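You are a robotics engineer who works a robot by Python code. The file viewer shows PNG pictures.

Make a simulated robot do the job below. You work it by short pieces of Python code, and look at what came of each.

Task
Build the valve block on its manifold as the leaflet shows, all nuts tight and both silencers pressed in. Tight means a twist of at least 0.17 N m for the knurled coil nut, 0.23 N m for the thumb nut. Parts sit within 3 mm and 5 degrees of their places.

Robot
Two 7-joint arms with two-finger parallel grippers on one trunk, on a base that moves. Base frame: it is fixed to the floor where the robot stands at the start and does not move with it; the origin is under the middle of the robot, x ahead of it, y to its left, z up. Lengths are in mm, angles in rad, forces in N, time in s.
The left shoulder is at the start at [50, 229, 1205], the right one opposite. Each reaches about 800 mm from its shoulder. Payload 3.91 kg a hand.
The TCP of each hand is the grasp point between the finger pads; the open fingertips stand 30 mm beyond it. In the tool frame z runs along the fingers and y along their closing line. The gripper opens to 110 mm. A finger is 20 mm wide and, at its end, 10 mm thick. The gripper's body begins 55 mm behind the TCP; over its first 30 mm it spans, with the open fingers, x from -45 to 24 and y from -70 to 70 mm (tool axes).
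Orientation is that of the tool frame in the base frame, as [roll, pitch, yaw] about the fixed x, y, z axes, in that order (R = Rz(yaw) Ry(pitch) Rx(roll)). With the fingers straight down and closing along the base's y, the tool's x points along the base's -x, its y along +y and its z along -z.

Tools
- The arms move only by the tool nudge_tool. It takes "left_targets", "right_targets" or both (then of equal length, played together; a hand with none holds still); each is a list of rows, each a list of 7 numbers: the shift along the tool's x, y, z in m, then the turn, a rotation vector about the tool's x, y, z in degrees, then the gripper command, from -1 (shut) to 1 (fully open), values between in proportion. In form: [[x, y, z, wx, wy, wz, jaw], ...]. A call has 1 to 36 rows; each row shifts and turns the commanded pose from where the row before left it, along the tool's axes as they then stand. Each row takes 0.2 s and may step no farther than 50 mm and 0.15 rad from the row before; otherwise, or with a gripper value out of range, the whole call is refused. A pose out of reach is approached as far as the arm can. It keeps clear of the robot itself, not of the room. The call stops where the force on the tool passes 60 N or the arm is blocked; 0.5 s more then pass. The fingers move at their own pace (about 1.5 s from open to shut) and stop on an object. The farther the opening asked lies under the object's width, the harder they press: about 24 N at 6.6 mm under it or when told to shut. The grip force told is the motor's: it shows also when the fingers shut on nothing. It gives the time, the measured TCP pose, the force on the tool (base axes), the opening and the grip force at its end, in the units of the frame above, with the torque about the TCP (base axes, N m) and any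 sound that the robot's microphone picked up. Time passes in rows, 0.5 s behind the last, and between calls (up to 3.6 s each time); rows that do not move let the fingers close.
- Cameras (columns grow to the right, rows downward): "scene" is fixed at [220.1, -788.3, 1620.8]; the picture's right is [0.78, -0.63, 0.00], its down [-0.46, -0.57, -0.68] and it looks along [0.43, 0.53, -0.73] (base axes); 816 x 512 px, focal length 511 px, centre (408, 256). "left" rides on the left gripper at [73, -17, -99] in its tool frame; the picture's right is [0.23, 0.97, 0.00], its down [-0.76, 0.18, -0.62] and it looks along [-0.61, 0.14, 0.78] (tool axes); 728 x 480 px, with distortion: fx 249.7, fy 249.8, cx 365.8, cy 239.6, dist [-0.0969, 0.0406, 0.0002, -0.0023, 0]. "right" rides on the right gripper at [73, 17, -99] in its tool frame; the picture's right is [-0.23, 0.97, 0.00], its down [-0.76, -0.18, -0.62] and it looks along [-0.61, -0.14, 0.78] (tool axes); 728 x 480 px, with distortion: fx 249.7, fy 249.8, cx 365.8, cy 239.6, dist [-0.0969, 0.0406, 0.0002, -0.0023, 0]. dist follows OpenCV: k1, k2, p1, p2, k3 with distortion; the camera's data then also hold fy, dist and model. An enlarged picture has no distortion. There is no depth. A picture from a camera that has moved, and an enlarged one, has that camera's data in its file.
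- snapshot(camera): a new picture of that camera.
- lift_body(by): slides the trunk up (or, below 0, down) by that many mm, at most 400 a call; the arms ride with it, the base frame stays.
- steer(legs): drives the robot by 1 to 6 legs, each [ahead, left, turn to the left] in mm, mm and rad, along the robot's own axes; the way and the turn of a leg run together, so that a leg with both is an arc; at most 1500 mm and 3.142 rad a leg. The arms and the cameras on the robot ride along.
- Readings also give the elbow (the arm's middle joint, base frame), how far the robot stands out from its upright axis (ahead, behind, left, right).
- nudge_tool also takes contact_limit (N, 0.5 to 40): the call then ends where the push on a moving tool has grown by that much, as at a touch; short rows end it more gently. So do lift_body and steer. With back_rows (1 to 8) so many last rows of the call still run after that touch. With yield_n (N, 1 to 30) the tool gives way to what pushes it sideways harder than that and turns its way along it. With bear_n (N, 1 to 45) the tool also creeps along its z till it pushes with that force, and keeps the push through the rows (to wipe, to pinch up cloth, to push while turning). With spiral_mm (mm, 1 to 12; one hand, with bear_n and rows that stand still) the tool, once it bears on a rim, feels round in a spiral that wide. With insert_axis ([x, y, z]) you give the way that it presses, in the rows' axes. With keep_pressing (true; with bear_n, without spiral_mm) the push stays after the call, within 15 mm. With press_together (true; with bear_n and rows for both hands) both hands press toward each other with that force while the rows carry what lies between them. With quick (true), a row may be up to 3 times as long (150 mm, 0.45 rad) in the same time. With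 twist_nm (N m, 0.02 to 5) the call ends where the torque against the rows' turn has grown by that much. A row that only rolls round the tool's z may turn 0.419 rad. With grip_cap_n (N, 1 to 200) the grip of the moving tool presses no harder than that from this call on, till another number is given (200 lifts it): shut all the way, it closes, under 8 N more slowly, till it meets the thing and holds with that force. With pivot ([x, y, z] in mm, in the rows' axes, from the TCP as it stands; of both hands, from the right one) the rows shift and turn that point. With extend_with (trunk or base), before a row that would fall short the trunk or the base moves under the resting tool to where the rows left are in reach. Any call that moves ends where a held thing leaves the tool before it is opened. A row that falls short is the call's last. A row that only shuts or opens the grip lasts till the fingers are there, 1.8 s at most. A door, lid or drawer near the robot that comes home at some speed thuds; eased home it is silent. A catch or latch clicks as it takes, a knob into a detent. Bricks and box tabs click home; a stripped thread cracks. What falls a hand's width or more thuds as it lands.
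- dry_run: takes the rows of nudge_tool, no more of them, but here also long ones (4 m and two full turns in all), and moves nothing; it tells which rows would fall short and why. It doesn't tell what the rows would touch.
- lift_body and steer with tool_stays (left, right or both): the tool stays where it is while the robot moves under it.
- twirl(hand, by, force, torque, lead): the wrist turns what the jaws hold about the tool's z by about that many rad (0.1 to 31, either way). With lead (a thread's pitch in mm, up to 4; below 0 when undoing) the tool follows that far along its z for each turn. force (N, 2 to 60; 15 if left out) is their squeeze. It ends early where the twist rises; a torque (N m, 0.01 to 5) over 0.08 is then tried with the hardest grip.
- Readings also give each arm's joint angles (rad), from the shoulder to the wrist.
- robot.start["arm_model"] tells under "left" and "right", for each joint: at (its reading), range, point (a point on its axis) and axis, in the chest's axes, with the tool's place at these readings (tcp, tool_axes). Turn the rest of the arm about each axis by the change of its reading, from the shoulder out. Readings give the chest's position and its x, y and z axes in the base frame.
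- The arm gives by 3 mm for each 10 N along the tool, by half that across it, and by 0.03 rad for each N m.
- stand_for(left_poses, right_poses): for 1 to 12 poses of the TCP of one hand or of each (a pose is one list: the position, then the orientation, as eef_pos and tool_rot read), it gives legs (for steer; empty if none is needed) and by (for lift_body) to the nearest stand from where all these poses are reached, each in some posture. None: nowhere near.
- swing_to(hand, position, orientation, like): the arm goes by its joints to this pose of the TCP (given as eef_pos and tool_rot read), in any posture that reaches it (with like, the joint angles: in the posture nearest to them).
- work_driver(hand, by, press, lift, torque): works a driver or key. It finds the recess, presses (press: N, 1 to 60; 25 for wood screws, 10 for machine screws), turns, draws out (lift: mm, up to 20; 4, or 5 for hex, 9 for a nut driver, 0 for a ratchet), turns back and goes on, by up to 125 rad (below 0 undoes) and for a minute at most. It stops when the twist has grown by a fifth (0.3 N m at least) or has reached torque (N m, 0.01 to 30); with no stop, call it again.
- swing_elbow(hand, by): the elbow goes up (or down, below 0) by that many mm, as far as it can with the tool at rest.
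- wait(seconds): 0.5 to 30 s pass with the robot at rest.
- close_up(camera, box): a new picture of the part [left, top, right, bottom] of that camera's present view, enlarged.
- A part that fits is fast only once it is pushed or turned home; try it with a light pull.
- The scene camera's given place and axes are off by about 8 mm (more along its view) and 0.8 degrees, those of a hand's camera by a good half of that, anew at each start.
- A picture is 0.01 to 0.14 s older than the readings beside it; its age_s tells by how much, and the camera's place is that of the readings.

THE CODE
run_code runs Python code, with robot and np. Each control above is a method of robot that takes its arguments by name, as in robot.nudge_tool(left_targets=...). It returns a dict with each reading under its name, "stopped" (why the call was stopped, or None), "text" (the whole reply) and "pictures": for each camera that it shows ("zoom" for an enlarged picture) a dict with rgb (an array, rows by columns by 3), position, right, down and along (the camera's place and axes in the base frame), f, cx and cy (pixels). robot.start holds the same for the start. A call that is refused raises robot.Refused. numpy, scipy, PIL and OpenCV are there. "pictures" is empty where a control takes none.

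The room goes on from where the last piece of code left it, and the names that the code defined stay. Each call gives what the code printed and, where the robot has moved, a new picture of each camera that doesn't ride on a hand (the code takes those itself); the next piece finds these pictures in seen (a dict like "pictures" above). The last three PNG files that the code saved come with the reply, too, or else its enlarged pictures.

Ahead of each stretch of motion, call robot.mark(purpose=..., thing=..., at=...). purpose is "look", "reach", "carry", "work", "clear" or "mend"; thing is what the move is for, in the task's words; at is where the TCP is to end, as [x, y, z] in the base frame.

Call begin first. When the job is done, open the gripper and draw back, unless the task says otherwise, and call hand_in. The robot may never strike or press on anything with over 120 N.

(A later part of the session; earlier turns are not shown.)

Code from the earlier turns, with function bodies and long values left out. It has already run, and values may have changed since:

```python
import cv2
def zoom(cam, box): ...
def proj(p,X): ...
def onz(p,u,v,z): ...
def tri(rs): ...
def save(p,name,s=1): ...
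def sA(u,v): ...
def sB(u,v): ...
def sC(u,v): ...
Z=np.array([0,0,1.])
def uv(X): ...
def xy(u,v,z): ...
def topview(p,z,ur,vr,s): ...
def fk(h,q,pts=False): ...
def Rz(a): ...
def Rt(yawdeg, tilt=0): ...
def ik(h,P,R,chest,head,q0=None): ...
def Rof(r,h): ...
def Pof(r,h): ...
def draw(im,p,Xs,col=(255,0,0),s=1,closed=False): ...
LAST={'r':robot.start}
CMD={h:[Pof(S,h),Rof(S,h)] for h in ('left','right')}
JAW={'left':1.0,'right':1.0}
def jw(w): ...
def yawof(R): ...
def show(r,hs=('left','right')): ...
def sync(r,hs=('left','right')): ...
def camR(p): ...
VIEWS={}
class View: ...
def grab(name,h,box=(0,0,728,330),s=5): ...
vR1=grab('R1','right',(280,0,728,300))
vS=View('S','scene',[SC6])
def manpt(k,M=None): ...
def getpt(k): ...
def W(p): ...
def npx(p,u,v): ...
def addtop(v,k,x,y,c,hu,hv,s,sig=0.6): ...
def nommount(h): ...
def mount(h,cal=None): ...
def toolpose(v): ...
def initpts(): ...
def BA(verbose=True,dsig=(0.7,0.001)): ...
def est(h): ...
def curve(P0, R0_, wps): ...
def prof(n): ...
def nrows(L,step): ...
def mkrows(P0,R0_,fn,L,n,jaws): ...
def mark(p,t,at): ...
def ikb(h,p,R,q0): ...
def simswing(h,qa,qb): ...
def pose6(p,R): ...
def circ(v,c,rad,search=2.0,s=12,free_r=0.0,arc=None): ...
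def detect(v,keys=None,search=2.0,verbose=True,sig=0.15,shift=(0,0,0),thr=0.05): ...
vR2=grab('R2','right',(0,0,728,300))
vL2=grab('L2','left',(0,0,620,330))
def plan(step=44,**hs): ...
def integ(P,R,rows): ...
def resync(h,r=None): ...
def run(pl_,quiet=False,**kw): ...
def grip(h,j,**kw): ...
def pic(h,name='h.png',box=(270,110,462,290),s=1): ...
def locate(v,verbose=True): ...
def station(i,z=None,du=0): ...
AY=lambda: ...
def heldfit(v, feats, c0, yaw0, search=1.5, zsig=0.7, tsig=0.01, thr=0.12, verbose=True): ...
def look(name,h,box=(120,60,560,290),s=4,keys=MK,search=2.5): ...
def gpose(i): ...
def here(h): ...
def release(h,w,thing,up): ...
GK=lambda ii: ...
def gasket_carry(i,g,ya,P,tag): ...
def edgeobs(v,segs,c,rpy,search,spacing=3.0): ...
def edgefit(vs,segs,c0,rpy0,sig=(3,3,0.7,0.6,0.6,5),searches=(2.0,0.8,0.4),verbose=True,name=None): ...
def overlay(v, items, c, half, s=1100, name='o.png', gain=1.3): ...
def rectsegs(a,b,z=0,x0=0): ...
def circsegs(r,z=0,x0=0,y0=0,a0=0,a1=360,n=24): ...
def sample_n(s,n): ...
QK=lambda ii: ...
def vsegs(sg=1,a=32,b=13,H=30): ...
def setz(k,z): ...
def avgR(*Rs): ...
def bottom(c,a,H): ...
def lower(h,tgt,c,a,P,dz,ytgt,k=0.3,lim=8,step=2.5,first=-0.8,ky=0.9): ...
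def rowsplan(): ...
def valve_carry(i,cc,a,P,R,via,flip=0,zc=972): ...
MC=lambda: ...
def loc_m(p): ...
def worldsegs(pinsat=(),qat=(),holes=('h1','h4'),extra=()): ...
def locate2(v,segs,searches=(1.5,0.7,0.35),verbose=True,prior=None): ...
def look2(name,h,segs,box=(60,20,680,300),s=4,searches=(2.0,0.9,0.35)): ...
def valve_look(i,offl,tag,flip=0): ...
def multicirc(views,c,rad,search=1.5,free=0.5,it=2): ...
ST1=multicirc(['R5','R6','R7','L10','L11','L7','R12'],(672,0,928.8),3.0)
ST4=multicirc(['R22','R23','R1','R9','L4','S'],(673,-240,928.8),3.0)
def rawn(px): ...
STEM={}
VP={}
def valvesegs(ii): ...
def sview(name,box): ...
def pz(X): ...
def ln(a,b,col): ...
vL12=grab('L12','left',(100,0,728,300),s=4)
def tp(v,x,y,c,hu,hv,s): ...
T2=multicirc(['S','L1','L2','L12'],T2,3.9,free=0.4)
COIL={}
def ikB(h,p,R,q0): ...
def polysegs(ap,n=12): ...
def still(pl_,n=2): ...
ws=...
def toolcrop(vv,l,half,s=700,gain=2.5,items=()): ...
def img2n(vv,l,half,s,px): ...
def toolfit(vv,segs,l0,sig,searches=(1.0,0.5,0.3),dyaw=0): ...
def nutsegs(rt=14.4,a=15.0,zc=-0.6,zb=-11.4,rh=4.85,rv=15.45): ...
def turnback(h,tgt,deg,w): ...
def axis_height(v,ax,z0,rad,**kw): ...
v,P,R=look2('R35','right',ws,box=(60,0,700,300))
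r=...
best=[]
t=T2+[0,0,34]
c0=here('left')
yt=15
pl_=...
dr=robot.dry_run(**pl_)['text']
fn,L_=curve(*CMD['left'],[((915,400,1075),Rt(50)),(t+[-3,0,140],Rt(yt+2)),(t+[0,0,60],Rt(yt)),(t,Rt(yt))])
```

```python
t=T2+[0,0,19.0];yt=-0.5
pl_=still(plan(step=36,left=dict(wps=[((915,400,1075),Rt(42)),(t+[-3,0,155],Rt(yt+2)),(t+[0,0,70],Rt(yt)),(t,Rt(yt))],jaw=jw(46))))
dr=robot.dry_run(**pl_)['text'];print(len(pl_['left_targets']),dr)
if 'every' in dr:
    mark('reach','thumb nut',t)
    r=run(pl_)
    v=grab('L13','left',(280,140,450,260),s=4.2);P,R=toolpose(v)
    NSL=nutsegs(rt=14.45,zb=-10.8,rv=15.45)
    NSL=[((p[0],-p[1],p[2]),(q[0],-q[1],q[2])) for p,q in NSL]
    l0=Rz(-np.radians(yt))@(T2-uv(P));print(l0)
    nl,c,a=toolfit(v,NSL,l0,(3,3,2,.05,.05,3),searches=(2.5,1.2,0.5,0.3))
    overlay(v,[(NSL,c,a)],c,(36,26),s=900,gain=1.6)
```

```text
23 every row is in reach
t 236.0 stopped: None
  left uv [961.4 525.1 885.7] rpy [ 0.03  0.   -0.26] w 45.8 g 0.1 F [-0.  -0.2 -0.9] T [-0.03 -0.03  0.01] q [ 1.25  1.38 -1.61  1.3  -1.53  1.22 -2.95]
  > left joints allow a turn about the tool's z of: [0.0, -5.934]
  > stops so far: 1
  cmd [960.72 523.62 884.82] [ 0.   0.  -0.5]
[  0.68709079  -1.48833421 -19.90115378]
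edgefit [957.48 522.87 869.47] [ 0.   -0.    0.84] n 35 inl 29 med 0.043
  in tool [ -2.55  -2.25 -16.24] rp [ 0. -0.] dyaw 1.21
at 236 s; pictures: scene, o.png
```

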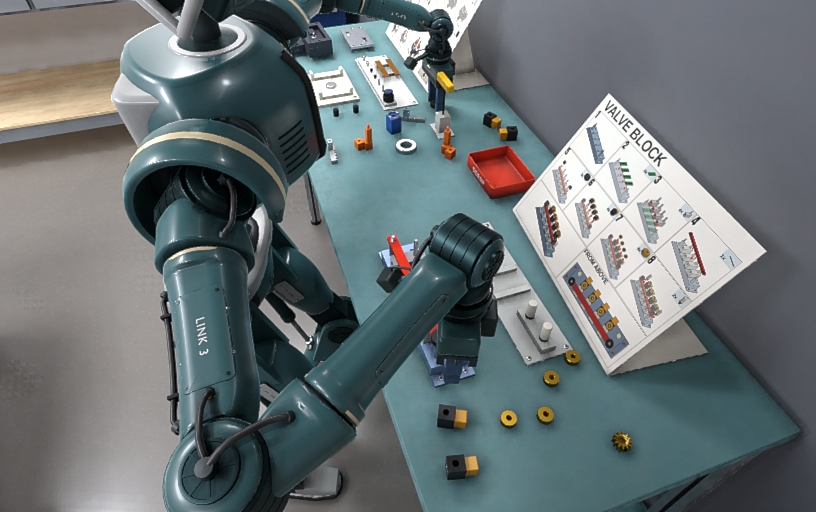

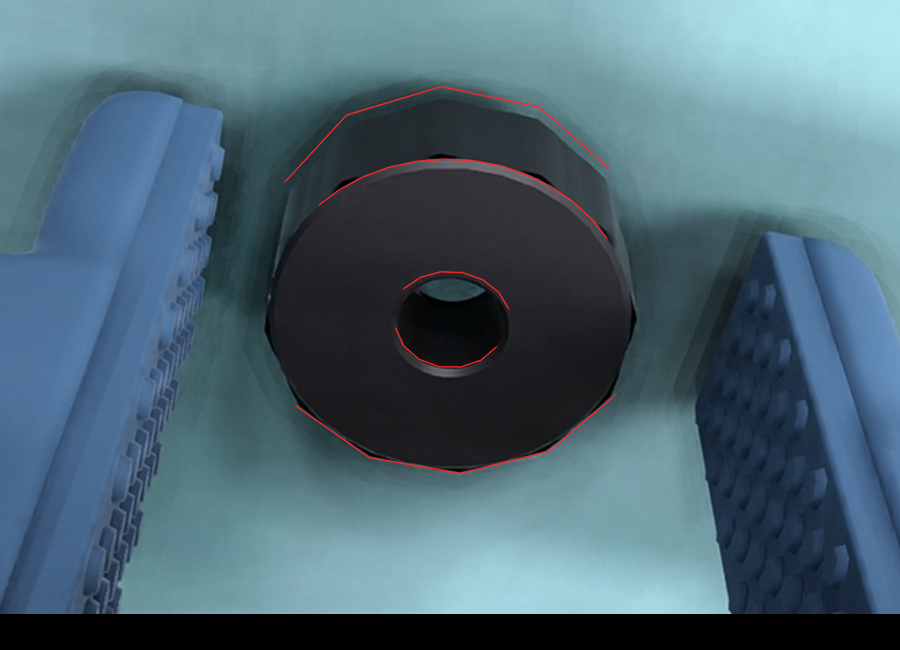

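```python
nl,c,a=toolfit(v,NSL,(0.1,-1.6,-19.6),(3,3,.5,.05,.05,3),searches=(0.6,0.35,0.25))
nl,c,a=toolfit(v,NSL,nl,(3,3,3,.05,.05,3),searches=(0.3,0.25))
overlay(v,[(NSL,c,a)],c,(30,22),s=800,gain=1.6);
```

```text
edgefit [959.7  523.3  866.51] [-0.   -0.01  0.31] n 39 inl 38 med 0.025
  in tool [ -0.34  -1.81 -19.21] rp [-0.   -0.01] dyaw 0.68
edgefit [959.62 523.28 866.64] [-0.   -0.01  0.34] n 39 inl 39 med 0.022
  in tool [ -0.42  -1.83 -19.08] rp [-0.   -0.01] dyaw 0.71
at 236 s; pictures: o.png
```

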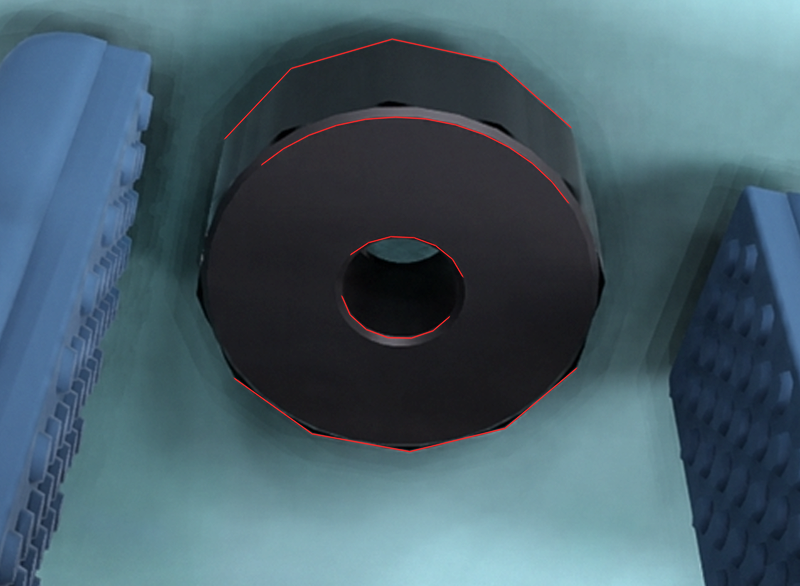

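```python
def ease(h,ups=(1.5,3,5,8)):
    # rows that begin a lift gently; CMD is advanced so that plan() continues from there
    P0,R0_=CMD[h];rows=[[float(x) for x in R0_.T@(Z*d)/1000]+[0,0,0,JAW[h]] for d in ups]
    return rows,[P0+Z*sum(ups),R0_]
def plan_ease(h,wps,step=38,**kw):
    rows,st=ease(h);old=CMD[h];CMD[h]=st
    try: p=plan(step=step,**{h:dict(wps=wps,**kw)})
    finally: CMD[h]=old
    p[h+'_targets']=rows+p[h+'_targets'];return p
def go(pl_,purpose,thing,at,**kw):
    dr=robot.dry_run(**pl_)['text'];print(len(list(pl_.values())[0]),dr)
    if 'every row' not in dr: raise RuntimeError('short')
    mark(purpose,thing,at);r=run(pl_,**kw)
    if r['stopped']: raise RuntimeError(r['stopped'])
    return r
r=grip('left',-1,grip_cap_n=200,quiet=True);print(r['left_width'],r['left_grip_force'])
Rg=avgR(R,Rof(r,'left'),CMD['left'][1]);CMD['left']=[(P+Pof(r,'left')+CMD['left'][0])/3,Rg]
nl[1]=0.2;yp=30
t=np.array([ST1[0],ST1[1],930.1+1.5+16.6])-Rz(np.radians(yp))@nl;c0=here('left')
r=go(still(plan_ease('left',[(c0+[-2,0,85],Rg),((865,505,1025),Rt(2)),((690,50,1005),Rt(yp-3)),(t+[0,0,14],Rt(yp)),(t,Rt(yp))],step=42)),'carry','thumb nut',t-[0,0,7])
v,P,R=look2('L14','left',ws,box=(40,20,620,300))
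nl0=nl.copy()
nl,c,a=toolfit(v,NSL,nl,(3,3,.5,.05,.05,3),searches=(0.6,0.35,0.25))
nl,c,a=toolfit(v,NSL,nl,(3,3,3,.05,.05,3),searches=(0.3,0.25))
print('corr',(ST1-c).round(2))
overlay(v,[(NSL,c,a),(ws,MC(),(0,0,AY()))],c+[0,-10,-15],(70,45),s=1100,gain=1.5);
```

```text
28.4 23.8
27 left hand would fall short: row 17 (row 17: joint 4 at its end (1 is at the shoulder); short by 31.0 mm and 0.035 rad; another posture of the arm reaches the last pose; with extend_with the robot looks for a place from which the rows are in reach)
Traceback (most recent call last):
  File "code80", line 20, in <module>
    r=go(still(plan_ease('left',[(c0+[-2,0,85],Rg),((865,505,1025),Rt(2)),((690,50,1005),Rt(yp-3)),(t+[0,0,14],Rt(yp)),(t,Rt(yp))],step=42)),'carry','thumb nut',t-[0,0,7])
  File "code80", line 12, in go
    if 'every row' not in dr: raise RuntimeError('short')
                              ^^^^^^^^^^^^^^^^^^^^^^^^^^^
RuntimeError: short
at 237 s; pictures: scene
```

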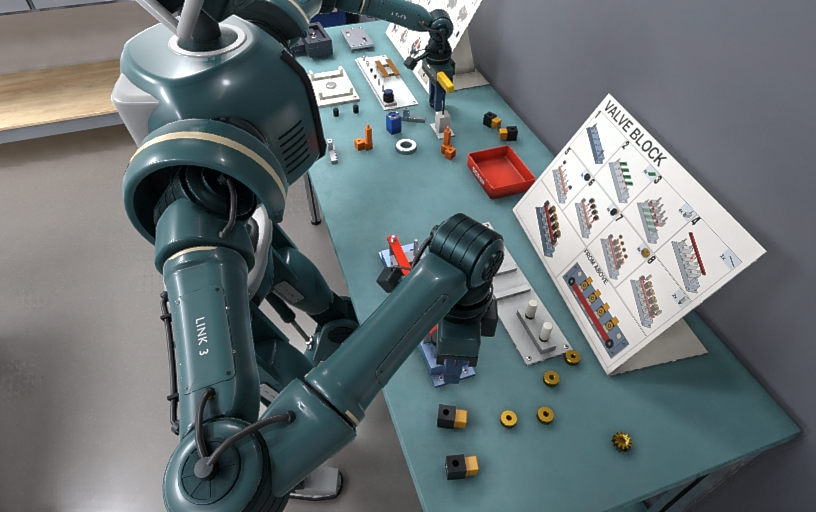

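```python
r=go(still(plan_ease('left',[(c0+[-2,0,85],Rg),((870,505,1020),Rt(2)),((810,260,1015),Rt(12)),((695,40,1005),Rt(yp-3)),(t+[0,0,14],Rt(yp)),(t,Rt(yp))],step=42)),'carry','thumb nut',t-[0,0,7])
v,P,R=look2('L14','left',ws,box=(40,20,620,300))
nl0=nl.copy()
nl,c,a=toolfit(v,NSL,nl,(3,3,.5,.05,.05,3),searches=(0.6,0.35,0.25))
nl,c,a=toolfit(v,NSL,nl,(3,3,3,.05,.05,3),searches=(0.3,0.25))
print('corr',(ST1-c).round(2))
overlay(v,[(NSL,c,a),(ws,MC(),(0,0,AY()))],c+[0,-10,-15],(70,45),s=1100,gain=1.5);
```

```text
27 every row is in reach
t 242.3 stopped: None
  left uv [672.5  -0.  964.8] rpy [ 0.09  0.   29.83] w 28.4 g 24.0 F [-0.4  0.7 -0.4] T [ 0.04 -0.04  0.04] q [ 1.4   0.22 -1.61  2.13 -1.75  1.6  -0.44]
  > left joints allow a turn about the tool's z of: [2.618, -3.491]
  > stops so far: 1
  cmd [ 6.7219e+02 -1.2000e-01  9.6728e+02] [ 0.  0. 30.]
loc2 L14 n 176 inl 126 med 0.057 d [-0.64 -0.87  0.39] [ 0.3 -0.7 -0.6] tool [671.82  -1.69 966.72] [ 0.16 -0.07 29.68] -cmd [-0.37 -1.58 -0.55]
edgefit [671.51  -1.51 947.76] [-0.000e+00 -1.000e-02  2.959e+01] n 38 inl 36 med 0.021
  in tool [ -0.18   0.3  -18.96] rp [-0.   -0.01] dyaw -0.09
edgefit [671.5   -1.52 947.79] [-0.   -0.   29.59] n 38 inl 36 med 0.011
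  in tool [ -0.19   0.3  -18.93] rp [-0. -0.] dyaw -0.09
corr [  0.23   1.37 -17.65]
at 242 s; pictures: scene, o.png
```

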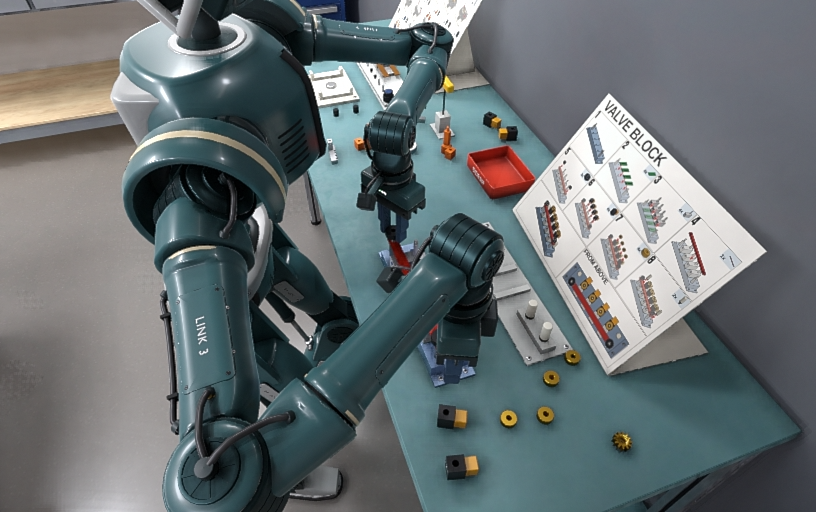

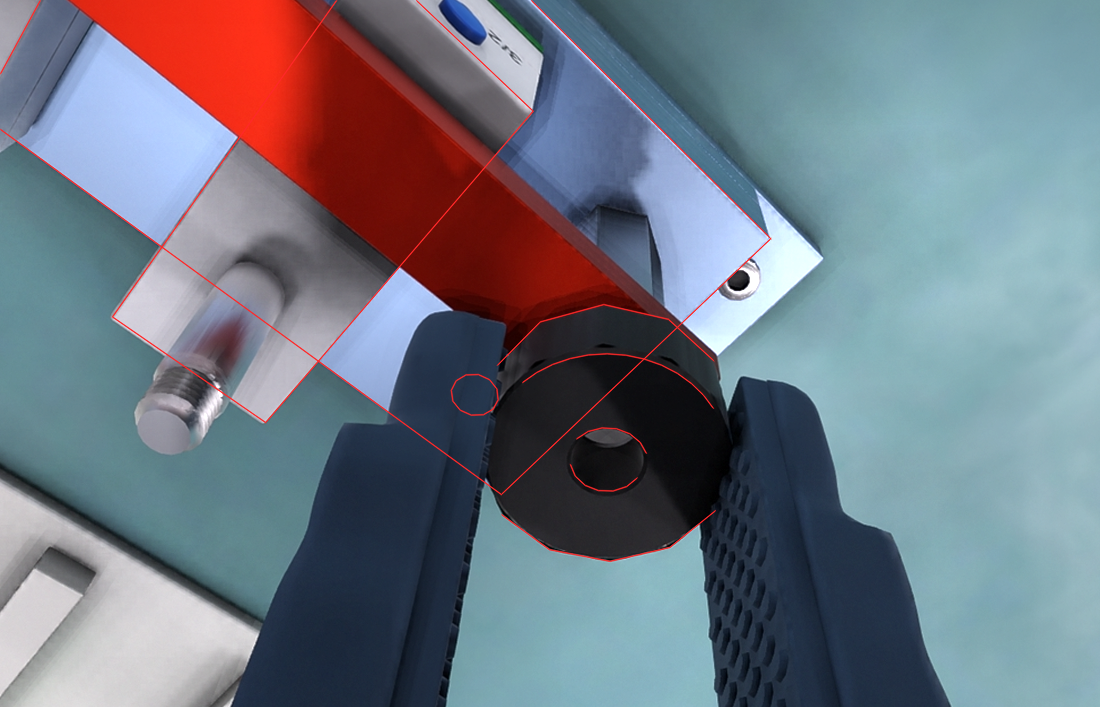

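```python
r=lower('left',ST1,c,[0,0,0],P,-9,0,k=0.2,lim=4,step=1.6,first=-0.4)
v,P,R=look2('L15','left',ws,box=(40,20,620,300))
nl,c,a=toolfit(v,NSL,nl,(3,3,1,.05,.05,3),searches=(0.4,0.25))
print('nut-stud',(c-ST1).round(2),'tool-stud',(uv(P)-ST1).round(2))
overlay(v,[],c+[0,-10,-15],(60,40),s=700,gain=1.5);
```

```text
shift [0.15 1.06]
t 244.5 stopped: stopped in row 8 (left hand): the force on the tool changed by as much as was asked; the commanded pose now lies on the row's line, as far along as the tool got
  left uv [673.   -0.  960.3] rpy [2.000e-02 0.000e+00 2.983e+01] w 28.4 g 24.2 F [0.7 0.  0.1] T [-0.04  0.03 -0.04] q [ 1.39  0.23 -1.62  2.13 -1.77  1.59 -0.44]
  > left joints allow a turn about the tool's z of: [2.618, -3.491]
  > stops so far: 1
  > stopped in row 8 (left hand): the force on the tool changed by as much as was asked; the commanded pose now lies on the row's line, as far along as the tool got
  cmd [6.7244e+02 2.3000e-01 9.6090e+02] [9.000e-02 2.000e-02 2.978e+01]
loc2 L15 n 165 inl 124 med 0.036 d [ 0.08 -1.21  0.23] [ 0.5 -0.5 -1.1] tool [ 6.7203e+02 -7.1000e-01  9.6177e+02] [1.800e-01 1.000e-02 2.968e+01] -cmd [-0.41 -0.94  0.87]
edgefit [ 6.7170e+02 -5.1000e-01  9.4263e+02] [ 0.  -0.  29.8] n 39 inl 35 med 0.021
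  in tool [ -0.19   0.34 -19.14] rp [ 0. -0.] dyaw 0.12
nut-stud [-0.03 -0.36 12.5 ] tool-stud [ 0.3  -0.56 31.63]
at 245 s; pictures: scene, o.png
```

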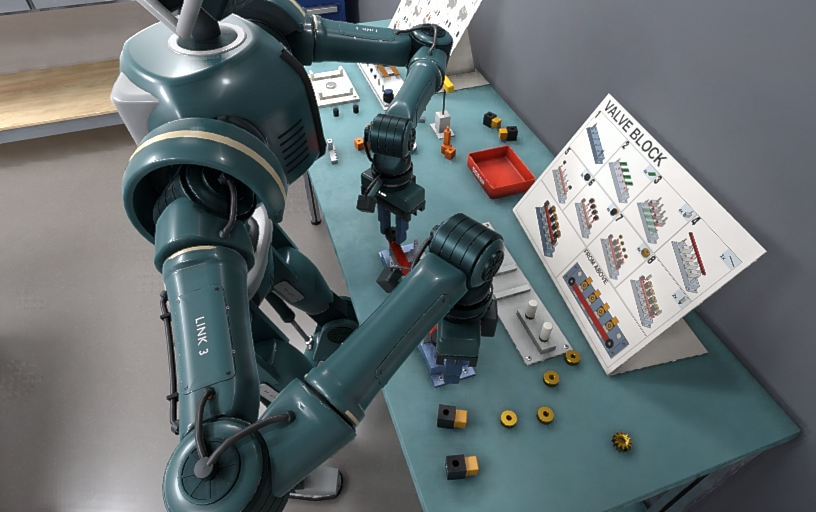

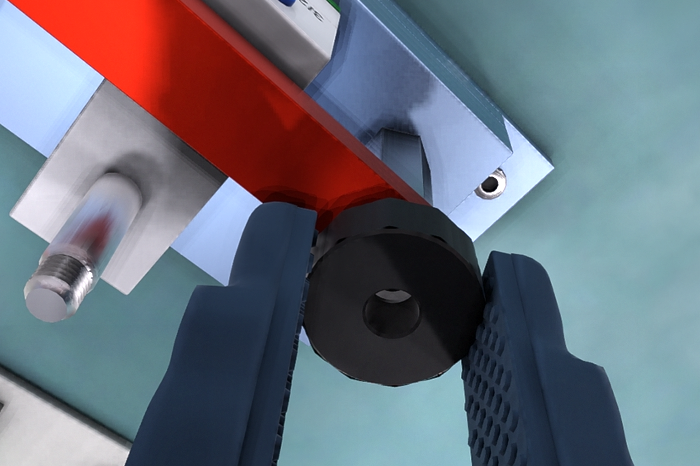

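```python
def start_thread(h,ax,P,R,n=5,f=3):
    d=R.T@W(np.r_[(ax-uv(P))[:2]*0.8,0])/1000
    rows=[[float(d[0]),float(d[1]),0,0,0,0,-1]]+[[0,0,0,0,0,22.5,-1]]*n
    r=robot.nudge_tool(**{h+'_targets':rows},bear_n=f,twist_nm=0.15);LAST['r']=r;show(r,[h]);return r
def tw(h,torque,by=31,lead=1.25):
    r=robot.twirl(hand=h,by=by,force=15,torque=torque,lead=lead);LAST['r']=r;show(r,[h]);resync(h);JAW[h]=jw(r[h+'_width']);return r
mark('work','thumb nut',uv(P)-[0,0,5])
r=start_thread('left',ST1,P,R)
if not r['stopped']:
    r=tw('left',0.32)
    v,P,R=look2('L16','left',ws,box=(40,0,680,300))
    print(axis_height(v,ST1,938,4.85),axis_height(v,ST1,938,14.5),'tool-stud',(uv(P)-ST1).round(2))
    overlay(v,[(ws,MC(),(0,0,AY()))],ST1,(70,50),s=800,gain=1.4)
```

```text
t 246.3 stopped: None
  left uv [ 6.727e+02 -4.000e-01  9.599e+02] rpy [  0.15  -0.23 -82.25] w 28.4 g 24.4 F [ 0.8 -5.3  2.7] T [ 0.04 -0.03  0.03] q [ 1.5   0.22 -1.71  2.13 -1.72  1.48 -2.37]
  > left joints allow a turn about the tool's z of: [0.524, -5.411]
  > stops so far: 1
t 311.7 stopped: None
  left uv [6.723e+02 4.000e-01 9.583e+02] rpy [ -0.61  -0.52 -92.5 ] w 44.6 g 0.0 F [0.5 0.2 0.1] T [ 0.01  0.03 -0.01] q [ 1.52  0.22 -1.73  2.13 -1.7   1.44 -2.56]
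  > stops so far: 1
  > fingers rolled: 19.024
  > strokes: 7
loc2 L16 n 181 inl 162 med 0.031 d [-0.26  0.99  0.85] [-0.7 -0.5 -0.5] tool [6.7181e+02 7.0000e-02 9.5914e+02] [ -0.56  -0.52 -92.58] -cmd [-0.38  0.32  0.87]
(np.float64(937.83), array([0.13, 0.02]), np.float64(4.9), 0.09) (np.float64(937.42), array([0.11, 0.02]), np.float64(14.97), 0.47) tool-stud [ 0.08  0.22 29.01]
at 312 s; pictures: scene, o.png
```

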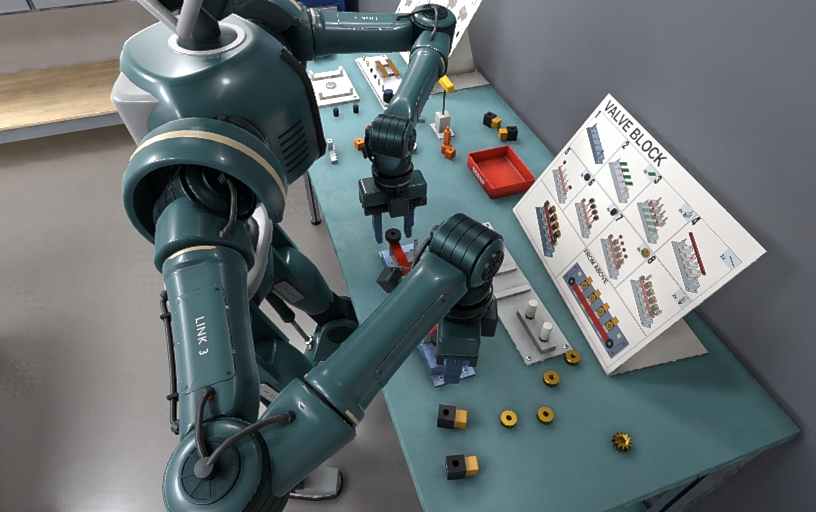

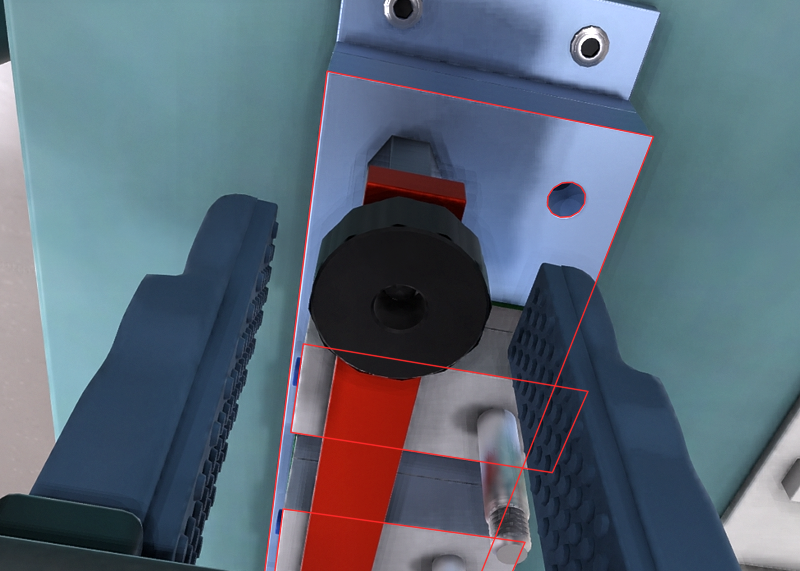

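```python
r=tw('left',0.32,by=14)
v,P,R=look2('L17','left',ws,box=(40,0,680,300))
print(axis_height(v,ST1,937,4.85),axis_height(v,ST1,937,14.5),'tool-stud',(uv(P)-ST1).round(2))
overlay(v,[],ST1,(60,45),s=600,gain=1.4)
save(zoom('scene',[360,210,450,280]),'sz.png')
```

```text
t 345.5 stopped: the twist at the wrist rose to the torque asked for
  left uv [671.5  -0.  956.9] rpy [ -0.32   0.52 -20.54] w 44.2 g 0.1 F [-0.8 -0.4  0.4] T [ 0.01 -0.02  0.01] q [ 1.44  0.23 -1.67  2.13 -1.74  1.52 -1.31]
  > stops so far: 1
  > fingers rolled: 4.922
  > strokes: 4
  > stopped: the twist at the wrist rose to the torque asked for
loc2 L17 n 291 inl 231 med 0.048 d [-0.02 -0.52  0.18] [ 1.1 -0.   0.3] tool [ 6.7133e+02 -1.5000e-01  9.5826e+02] [ -0.36   0.56 -20.54] -cmd [-0.12 -0.26  0.76]
(np.float64(937.53), array([-0.01, -0.04]), np.float64(4.79), 0.07) (np.float64(937.34), array([-0.03, -0.23]), np.float64(14.55), 0.11) tool-stud [-0.4  -0.   28.13]
at 346 s; pictures: scene, o.png, sz.png
```

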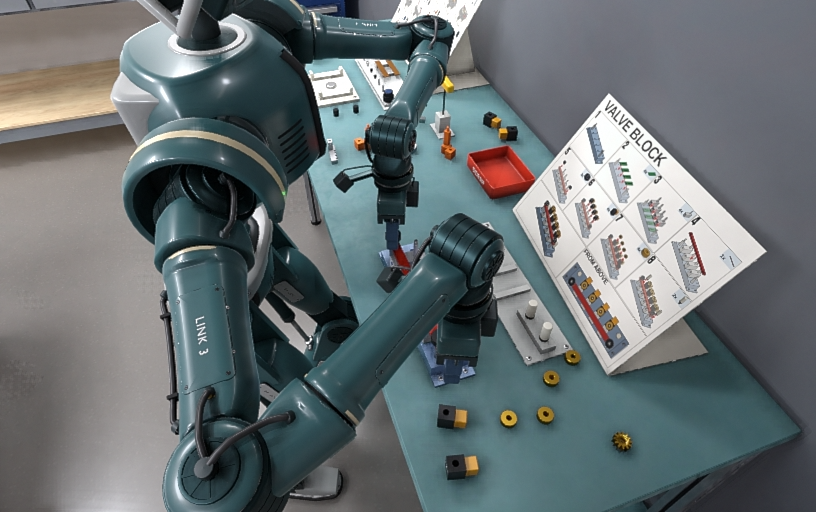

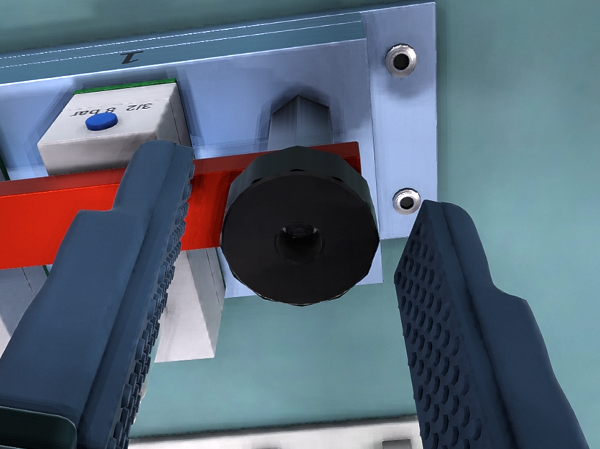

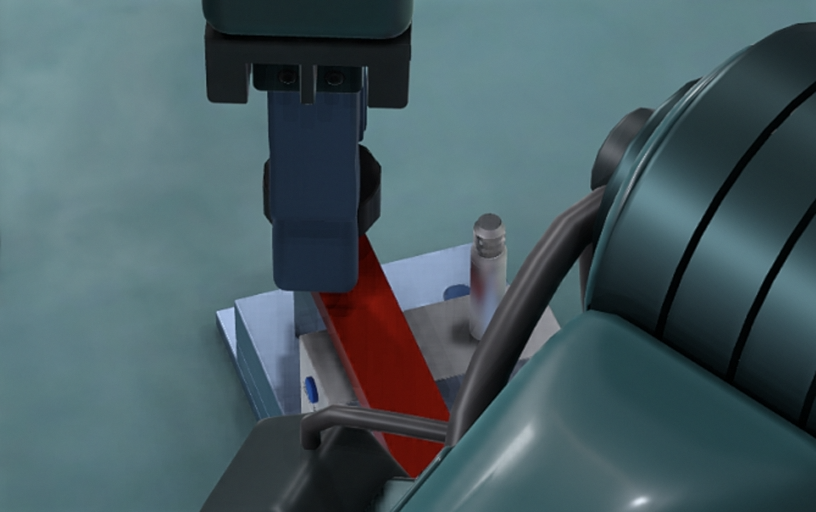

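```python
vh=sview('S4',(320,140,460,260))
Pl,Rl=P,R
xs=np.arange(130,-100,-0.25);zs=np.arange(-200,40,0.25)
G=Pl+xs[None,:,None]*Rl[:,0]+zs[:,None,None]*Rl[:,2]
im=np.clip(vh.sample_n(vh.n(G))*1.8,0,255).astype(np.uint8)
for x in range(-80,121,20): cv2.line(im,(int((130-x)*4),0),(int((130-x)*4),im.shape[0]),(255,255,0),1);cv2.putText(im,str(x),(int((130-x)*4)+2,15),0,0.5,(255,255,0))
save(im,'hand.png')
ims=[]
for i,vn in ((1,'L14'),(1,'L16'),(2,'R26'),(2,'L10'),(3,'R26'),(3,'L7'),(4,'L4'),(4,'L7')):
    im=VIEWS[vn].top(station(i,952,15),9,9,12).copy();cv2.circle(im,(108,108),40,(255,0,0),1);ims.append(im)
save(np.vstack([np.hstack(ims[:4]),np.hstack(ims[4:])]),'stems.png',1.5)
save(zoom('scene',[680,380,816,470]),'sz.png')
```

```text
at 346 s; pictures: hand.png, stems.png, sz.png
```

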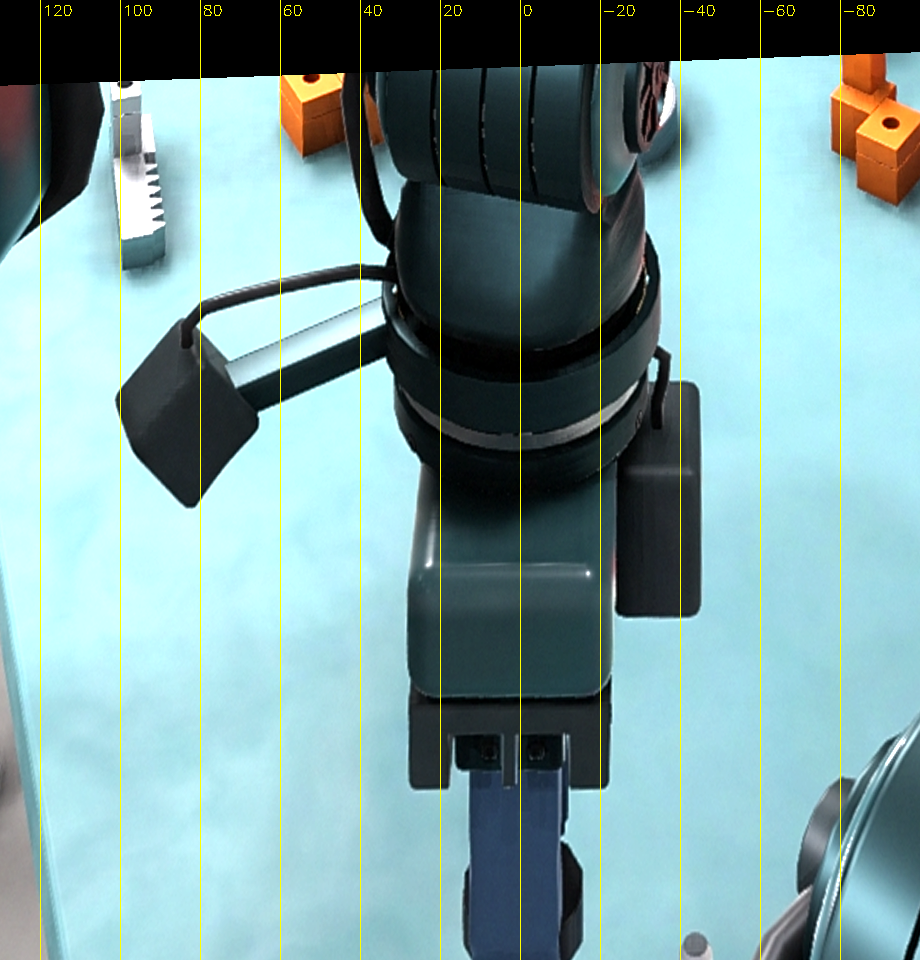

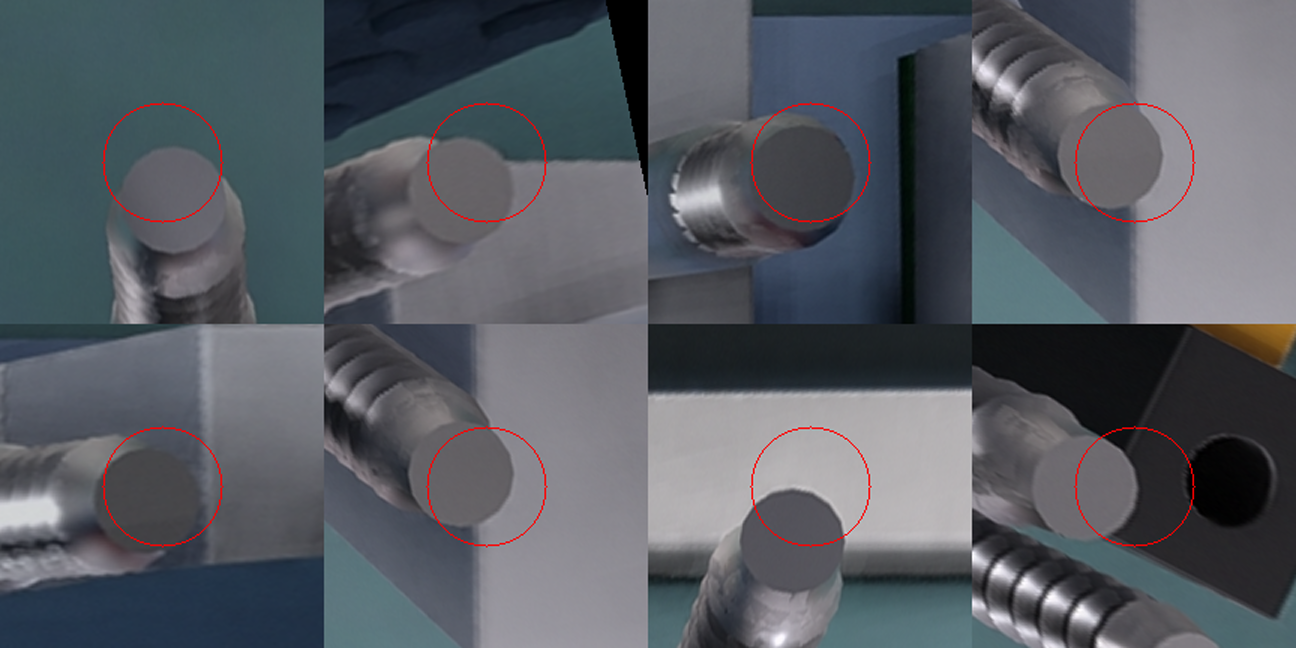

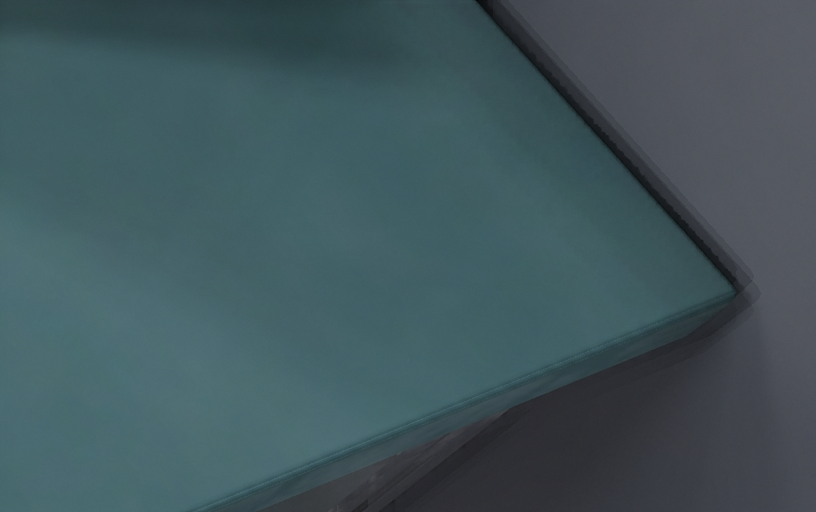

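```python
for i,views in ((1,['L14','L15','L16','R27']),(2,['R26','R27','L10','L11','L16']),(3,['R26','R27','L7','L8','L10','L11']),(4,['L4','L7','L8','L10'])):
    STEM[i]=multicirc(views,station(i,953.8,14),2.95,search=1.2,free=0.0)
    print('   from valve pose',(VP[i][0]+Rz(np.radians(VP[i][1]))@np.array([14,0,42])).round(2))
save(toolcrop(VIEWS['L6'],(-14,1.5,20),(20,25),s=700,gain=1.0),'stem.png')
```

```text
Traceback (most recent call last):
  File "code86", line 2, in <module>
    STEM[i]=multicirc(views,station(i,953.8,14),2.95,search=1.2,free=0.0)
            ~~~~~~~~~^^^^^^^^^^^^^^^^^^^^^^^^^^^^^^^^^^^^^^^^^^^^^^^^^^^^
  File "code54", line 12, in multicirc
    X,e=tri(rs);c=uv(X)
        ~~~^^^^
  File "code5", line 14, in tri
    X=np.linalg.solve(A,b)
numpy.linalg.LinAlgError: Singular matrix
at 346 s; pictures: none, as the robot has not moved
```

```python
picks={1:[('L14',173,200),('L16',461-324,190)],2:[('R26',801-648,179),('L10',1110-972,156)],3:[('R26',147,499-324),('L7',461-324,474-324)],4:[('L4',792-648,540-324),('L7',1084-972,487-324)]}
for i,pk in picks.items():
    X,e=tri([tp(VIEWS[n],x,y,station(i,952,15),9,9,18) for n,x,y in pk]);print(i,uv(X).round(2),loc_m(uv(X)).round(2),np.round(e,2));STEM[i]=uv(X)
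zt=np.median([STEM[i][2] for i in STEM])
for i,views in ((1,['L14','L15','L16','R27']),(2,['R26','R27','L10','L11','L16']),(3,['R26','R27','L7','L8','L10','L11']),(4,['L4','L7','L8','L10'])):
    try: STEM[i]=multicirc(views,STEM[i],2.9,search=1.0,free=0.0)
    except Exception as e: print(e)
    print('   from valve pose',(VP[i][0]+Rz(np.radians(VP[i][1]))@np.array([14,0,zt-VP[i][0][2]])).round(2))
save(toolcrop(VIEWS['L6'],(-14,1.5,20),(20,25),s=700,gain=1.0),'stem.png')
```

```text
1 [702.14 -42.51 950.35] [14.15 77.5  70.83] [0.01 0.01]
2 [702.37 -94.15 950.47] [14.2  25.86 70.95] [0.01 0.01]
3 [ 702.77 -146.33  950.46] [ 14.41 -26.32  70.95] [0.15 0.15]
4 [ 702.31 -197.77  950.49] [ 13.77 -77.76  70.98] [0.02 0.02]
[702.14 -42.52 950.4 ] [14.14 77.48 70.88] [('L14', np.float64(2.97), 0.29), ('L15', np.float64(2.97), 0.25), ('L16', np.float64(2.96), 0.32)] [0.02 0.07 0.06]
   from valve pose [701.74 -42.38 950.46]
[702.43 -94.04 950.76] [14.25 25.96 71.25] [('R26', np.float64(2.97), 0.29), ('R27', np.float64(2.95), 0.2), ('L10', np.float64(2.97), 0.41), ('L11', np.float64(2.97), 0.53)] [0.06 0.05 0.14 0.13]
   from valve pose [702.55 -94.25 950.46]
[ 702.7  -146.36  950.49] [ 14.34 -26.35  70.97] [('R26', np.float64(2.94), 0.18), ('R27', np.float64(2.95), 0.37), ('L7', np.float64(2.97), 0.5), ('L8', np.float64(2.97), 0.53), ('L10', np.float64(2.99), 0.22)] [0.11 0.09 0.19 0.07 0.1 ]
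   from valve pose [ 702.61 -146.24  950.46]
[ 702.25 -197.8   950.49] [ 13.71 -77.8   70.98] [('L4', np.float64(2.94), 0.5), ('L7', np.float64(2.99), 0.42)] [0.04 0.04]
   from valve pose [ 702.26 -197.79  950.46]
at 346 s; pictures: stem.png
```

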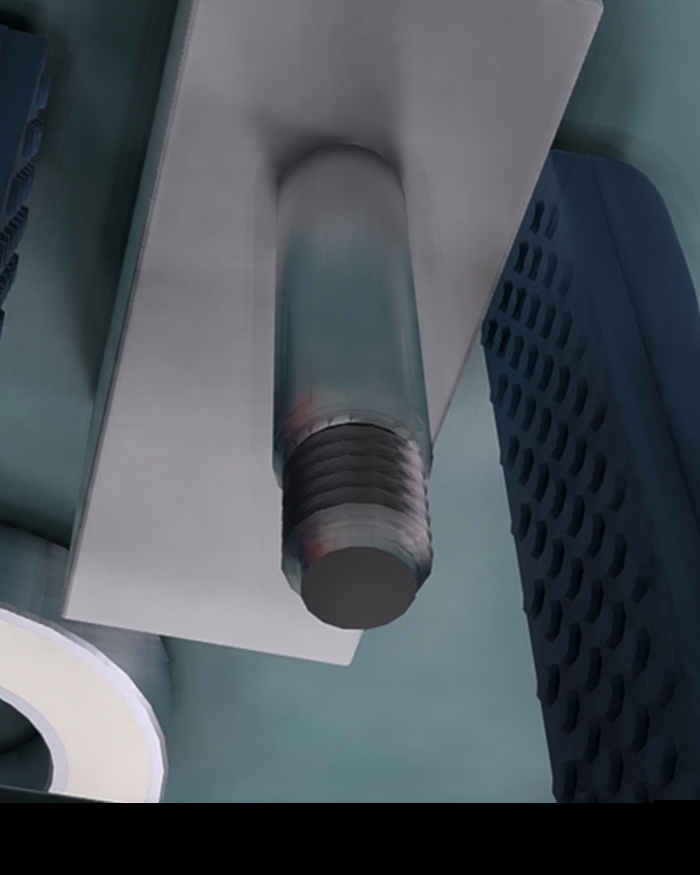

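```python
def coilgrasp(k,yaw,tilt=0,depth=20):
    c_,_=COIL[k];R_=Rt(yaw,tilt);zb=uv(R_[:,2])
    pt=np.array([c_[0],c_[1],879.4-depth+10]);return pt-20*zb,R_
cf=(1060,340,879.4)
im=np.hstack([vv.top(cf,80,100,4) for vv in (vS,vR2)])
def px(p): return (int((cf[1]+100-p[1])*4),int((cf[0]+80-p[0])*4))
for k,yaw in (('c3',-17),('c4',115.8)):
    c_=COIL[k][0];Rm=Rz(np.radians(yaw))
    for s_ in (-1,1):
        q=[c_+Rm@np.array([x,s_*y,0]) for x,y in ((-13,19),(13,19),(13,27.5),(-13,27.5))]
        cv2.polylines(im,[np.array([px(p) for p in q])],True,(255,0,0),1);cv2.polylines(im,[np.array([px(p) for p in q])+[800,0]],True,(255,0,0),1)
save(im,'room.png')
CMD['left']=[(P+CMD['left'][0])/2,avgR(R,CMD['left'][1])]
resync('right')
y3=COIL['c3'][1]-180;tl,Rl=coilgrasp('c3',y3,10);y1=COIL['c1'][1];tr,Rr=coilgrasp('c1',y1)
c0=here('left');up=-uv(Rl[:,2])
pl_=still(plan(step=44,left=dict(wps=[(c0+[0,0,40],Rt(-20)),((880,170,1020),Rt(y3,4)),(tl+up*95,Rl),(tl+up*45,Rl),(tl,Rl)],jaw=jw(38),at=0.3),
   right=dict(wps=[(tr+[0,0,70],Rr),(tr,Rr)],jaw=jw(38))))
print(tl,tr,len(pl_['left_targets']),robot.dry_run(**pl_)['text'])
```

```text
[1090.25577076  325.46452966  889.09615506] [ 648.51945724 -336.05616043  889.4       ] 21 every row is in reach
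at 346 s; pictures: scene, room.png
```

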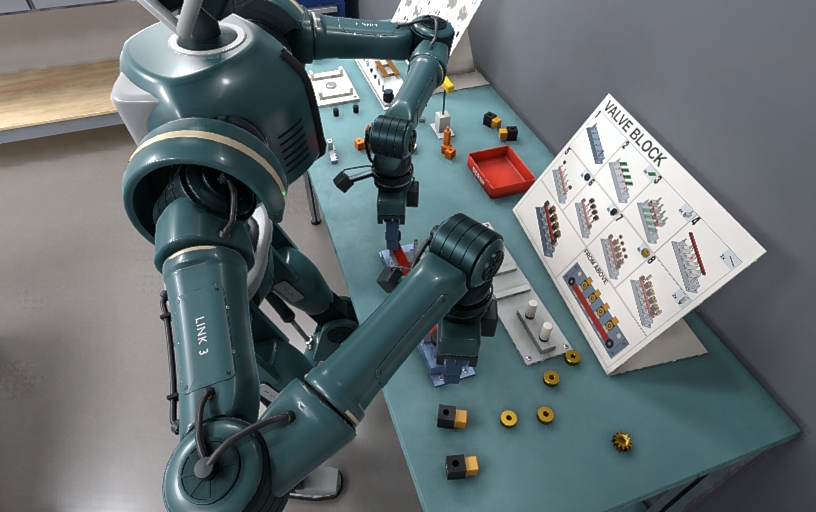

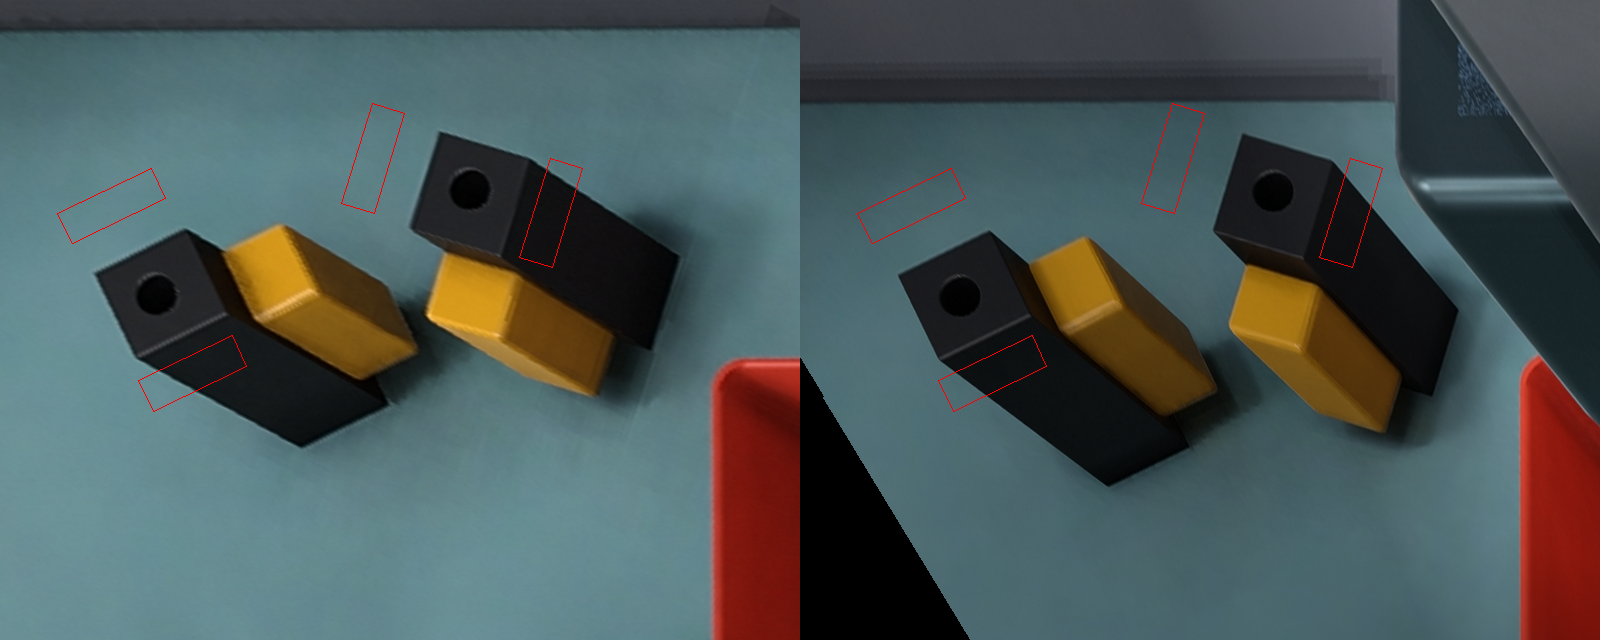

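```python
CS=rectsegs(12.85,11.8)+circsegs(5.2,n=12)
for k,(u_,v_,y_,vs) in dict(c1=(647.6,-335.6,-26.4,[vS,vR1]),c2=(632,-411.2,-12.7,[vS,vR1]),c3=(1092.4,322.2,162.8,[vS,vR2]),c4=(1066.3,400.6,-65.3,[vS,vR2])).items():
    c_,a_=edgefit(vs,CS,(u_,v_,879.4),(0,0,y_),sig=(3,3,.05,.01,.01,5),searches=(1.0,0.6));COIL[k]=(c_,a_[2])
y3=COIL['c3'][1]-180;tl,Rl=coilgrasp('c3',y3,10);y1=COIL['c1'][1];tr,Rr=coilgrasp('c1',y1);up=-uv(Rl[:,2])
pl_=still(plan(step=44,left=dict(wps=[(c0+[0,0,40],Rt(-20)),((880,170,1020),Rt(y3,4)),(tl+up*95,Rl),(tl+up*45,Rl),(tl,Rl)],jaw=jw(38),at=0.3),
   right=dict(wps=[(tr+[0,0,70],Rr),(tr,Rr)],jaw=jw(38))))
r=go(pl_,'reach','coil',tl)
ims=[];G={}
for h,k,tag in (('left','c3','L18'),('right','c1','R36')):
    v=grab(tag,h,(270,130,460,290),s=3.7);P,R=toolpose(v)
    c,a=edgefit(v,CS,COIL[k][0],(0,0,COIL[k][1]),sig=(3,3,1,.05,.05,3),searches=(3,1.5,0.7,0.35))
    G[h]=(v,P,R,c,a);print(h,'in tool',(R.T@(W(c)-P)).round(2))
    ims.append(overlay(v,[(CS,c,a)],c,(40,36),s=700,name=None,gain=1.6)[:620])
save(np.hstack(ims),'o.png')
```

```text
edgefit [ 647.62 -335.63  879.41] [ -0.   -0.  -26.9] n 50 inl 34 med 0.088
edgefit [ 631.87 -411.2   879.4 ] [ -0.    -0.   -13.43] n 58 inl 41 med 0.093
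edgefit [1091.65  321.73  879.35] [  0.    -0.   163.01] n 78 inl 29 med 0.269
edgefit [1066.18  399.78  879.32] [ -0.    -0.   -63.96] n 62 inl 31 med 0.15
21 every row is in reach
t 349.8 stopped: None
  left uv [1087.2  324.   887.2] rpy [  0.15 -10.08 -16.7 ] w 38.8 g 0.0 F [ 0.5 -0.2 -0.1] T [-0.01  0.01  0.02] q [ 1.3   0.86 -1.54  1.05 -1.67  1.16 -2.95]
  right uv [ 647.7 -336.1  888.3] rpy [ -0.03   0.17 -26.67] w 38.2 g 0.2 F [1.  0.5 0. ] T [ 0.01  0.   -0.01] q [ 0.56  1.31 -0.9   2.1  -1.92  1.42 -2.22]
  > left joints allow a turn about the tool's z of: [0.0, -5.934]
  > right joints allow a turn about the tool's z of: [5.585, -0.698]
  > stops so far: 1
  cmd [1088.33  322.74  889.1 ] [  0.   -10.   -16.99]
  cmd [ 647.62 -335.63  889.4 ] [  0.    0.  -26.9]
edgefit [1092.    320.82  879.53] [ -0.    -0.   163.19] n 37 inl 28 med 0.026
left in tool [-2.66 -0.98  9.03]
edgefit [ 648.49 -336.07  880.26] [-0.000e+00  1.000e-02 -2.702e+01] n 35 inl 33 med 0.047
right in tool [-0.07  0.01  9.15]
at 350 s; pictures: scene, o.png
```

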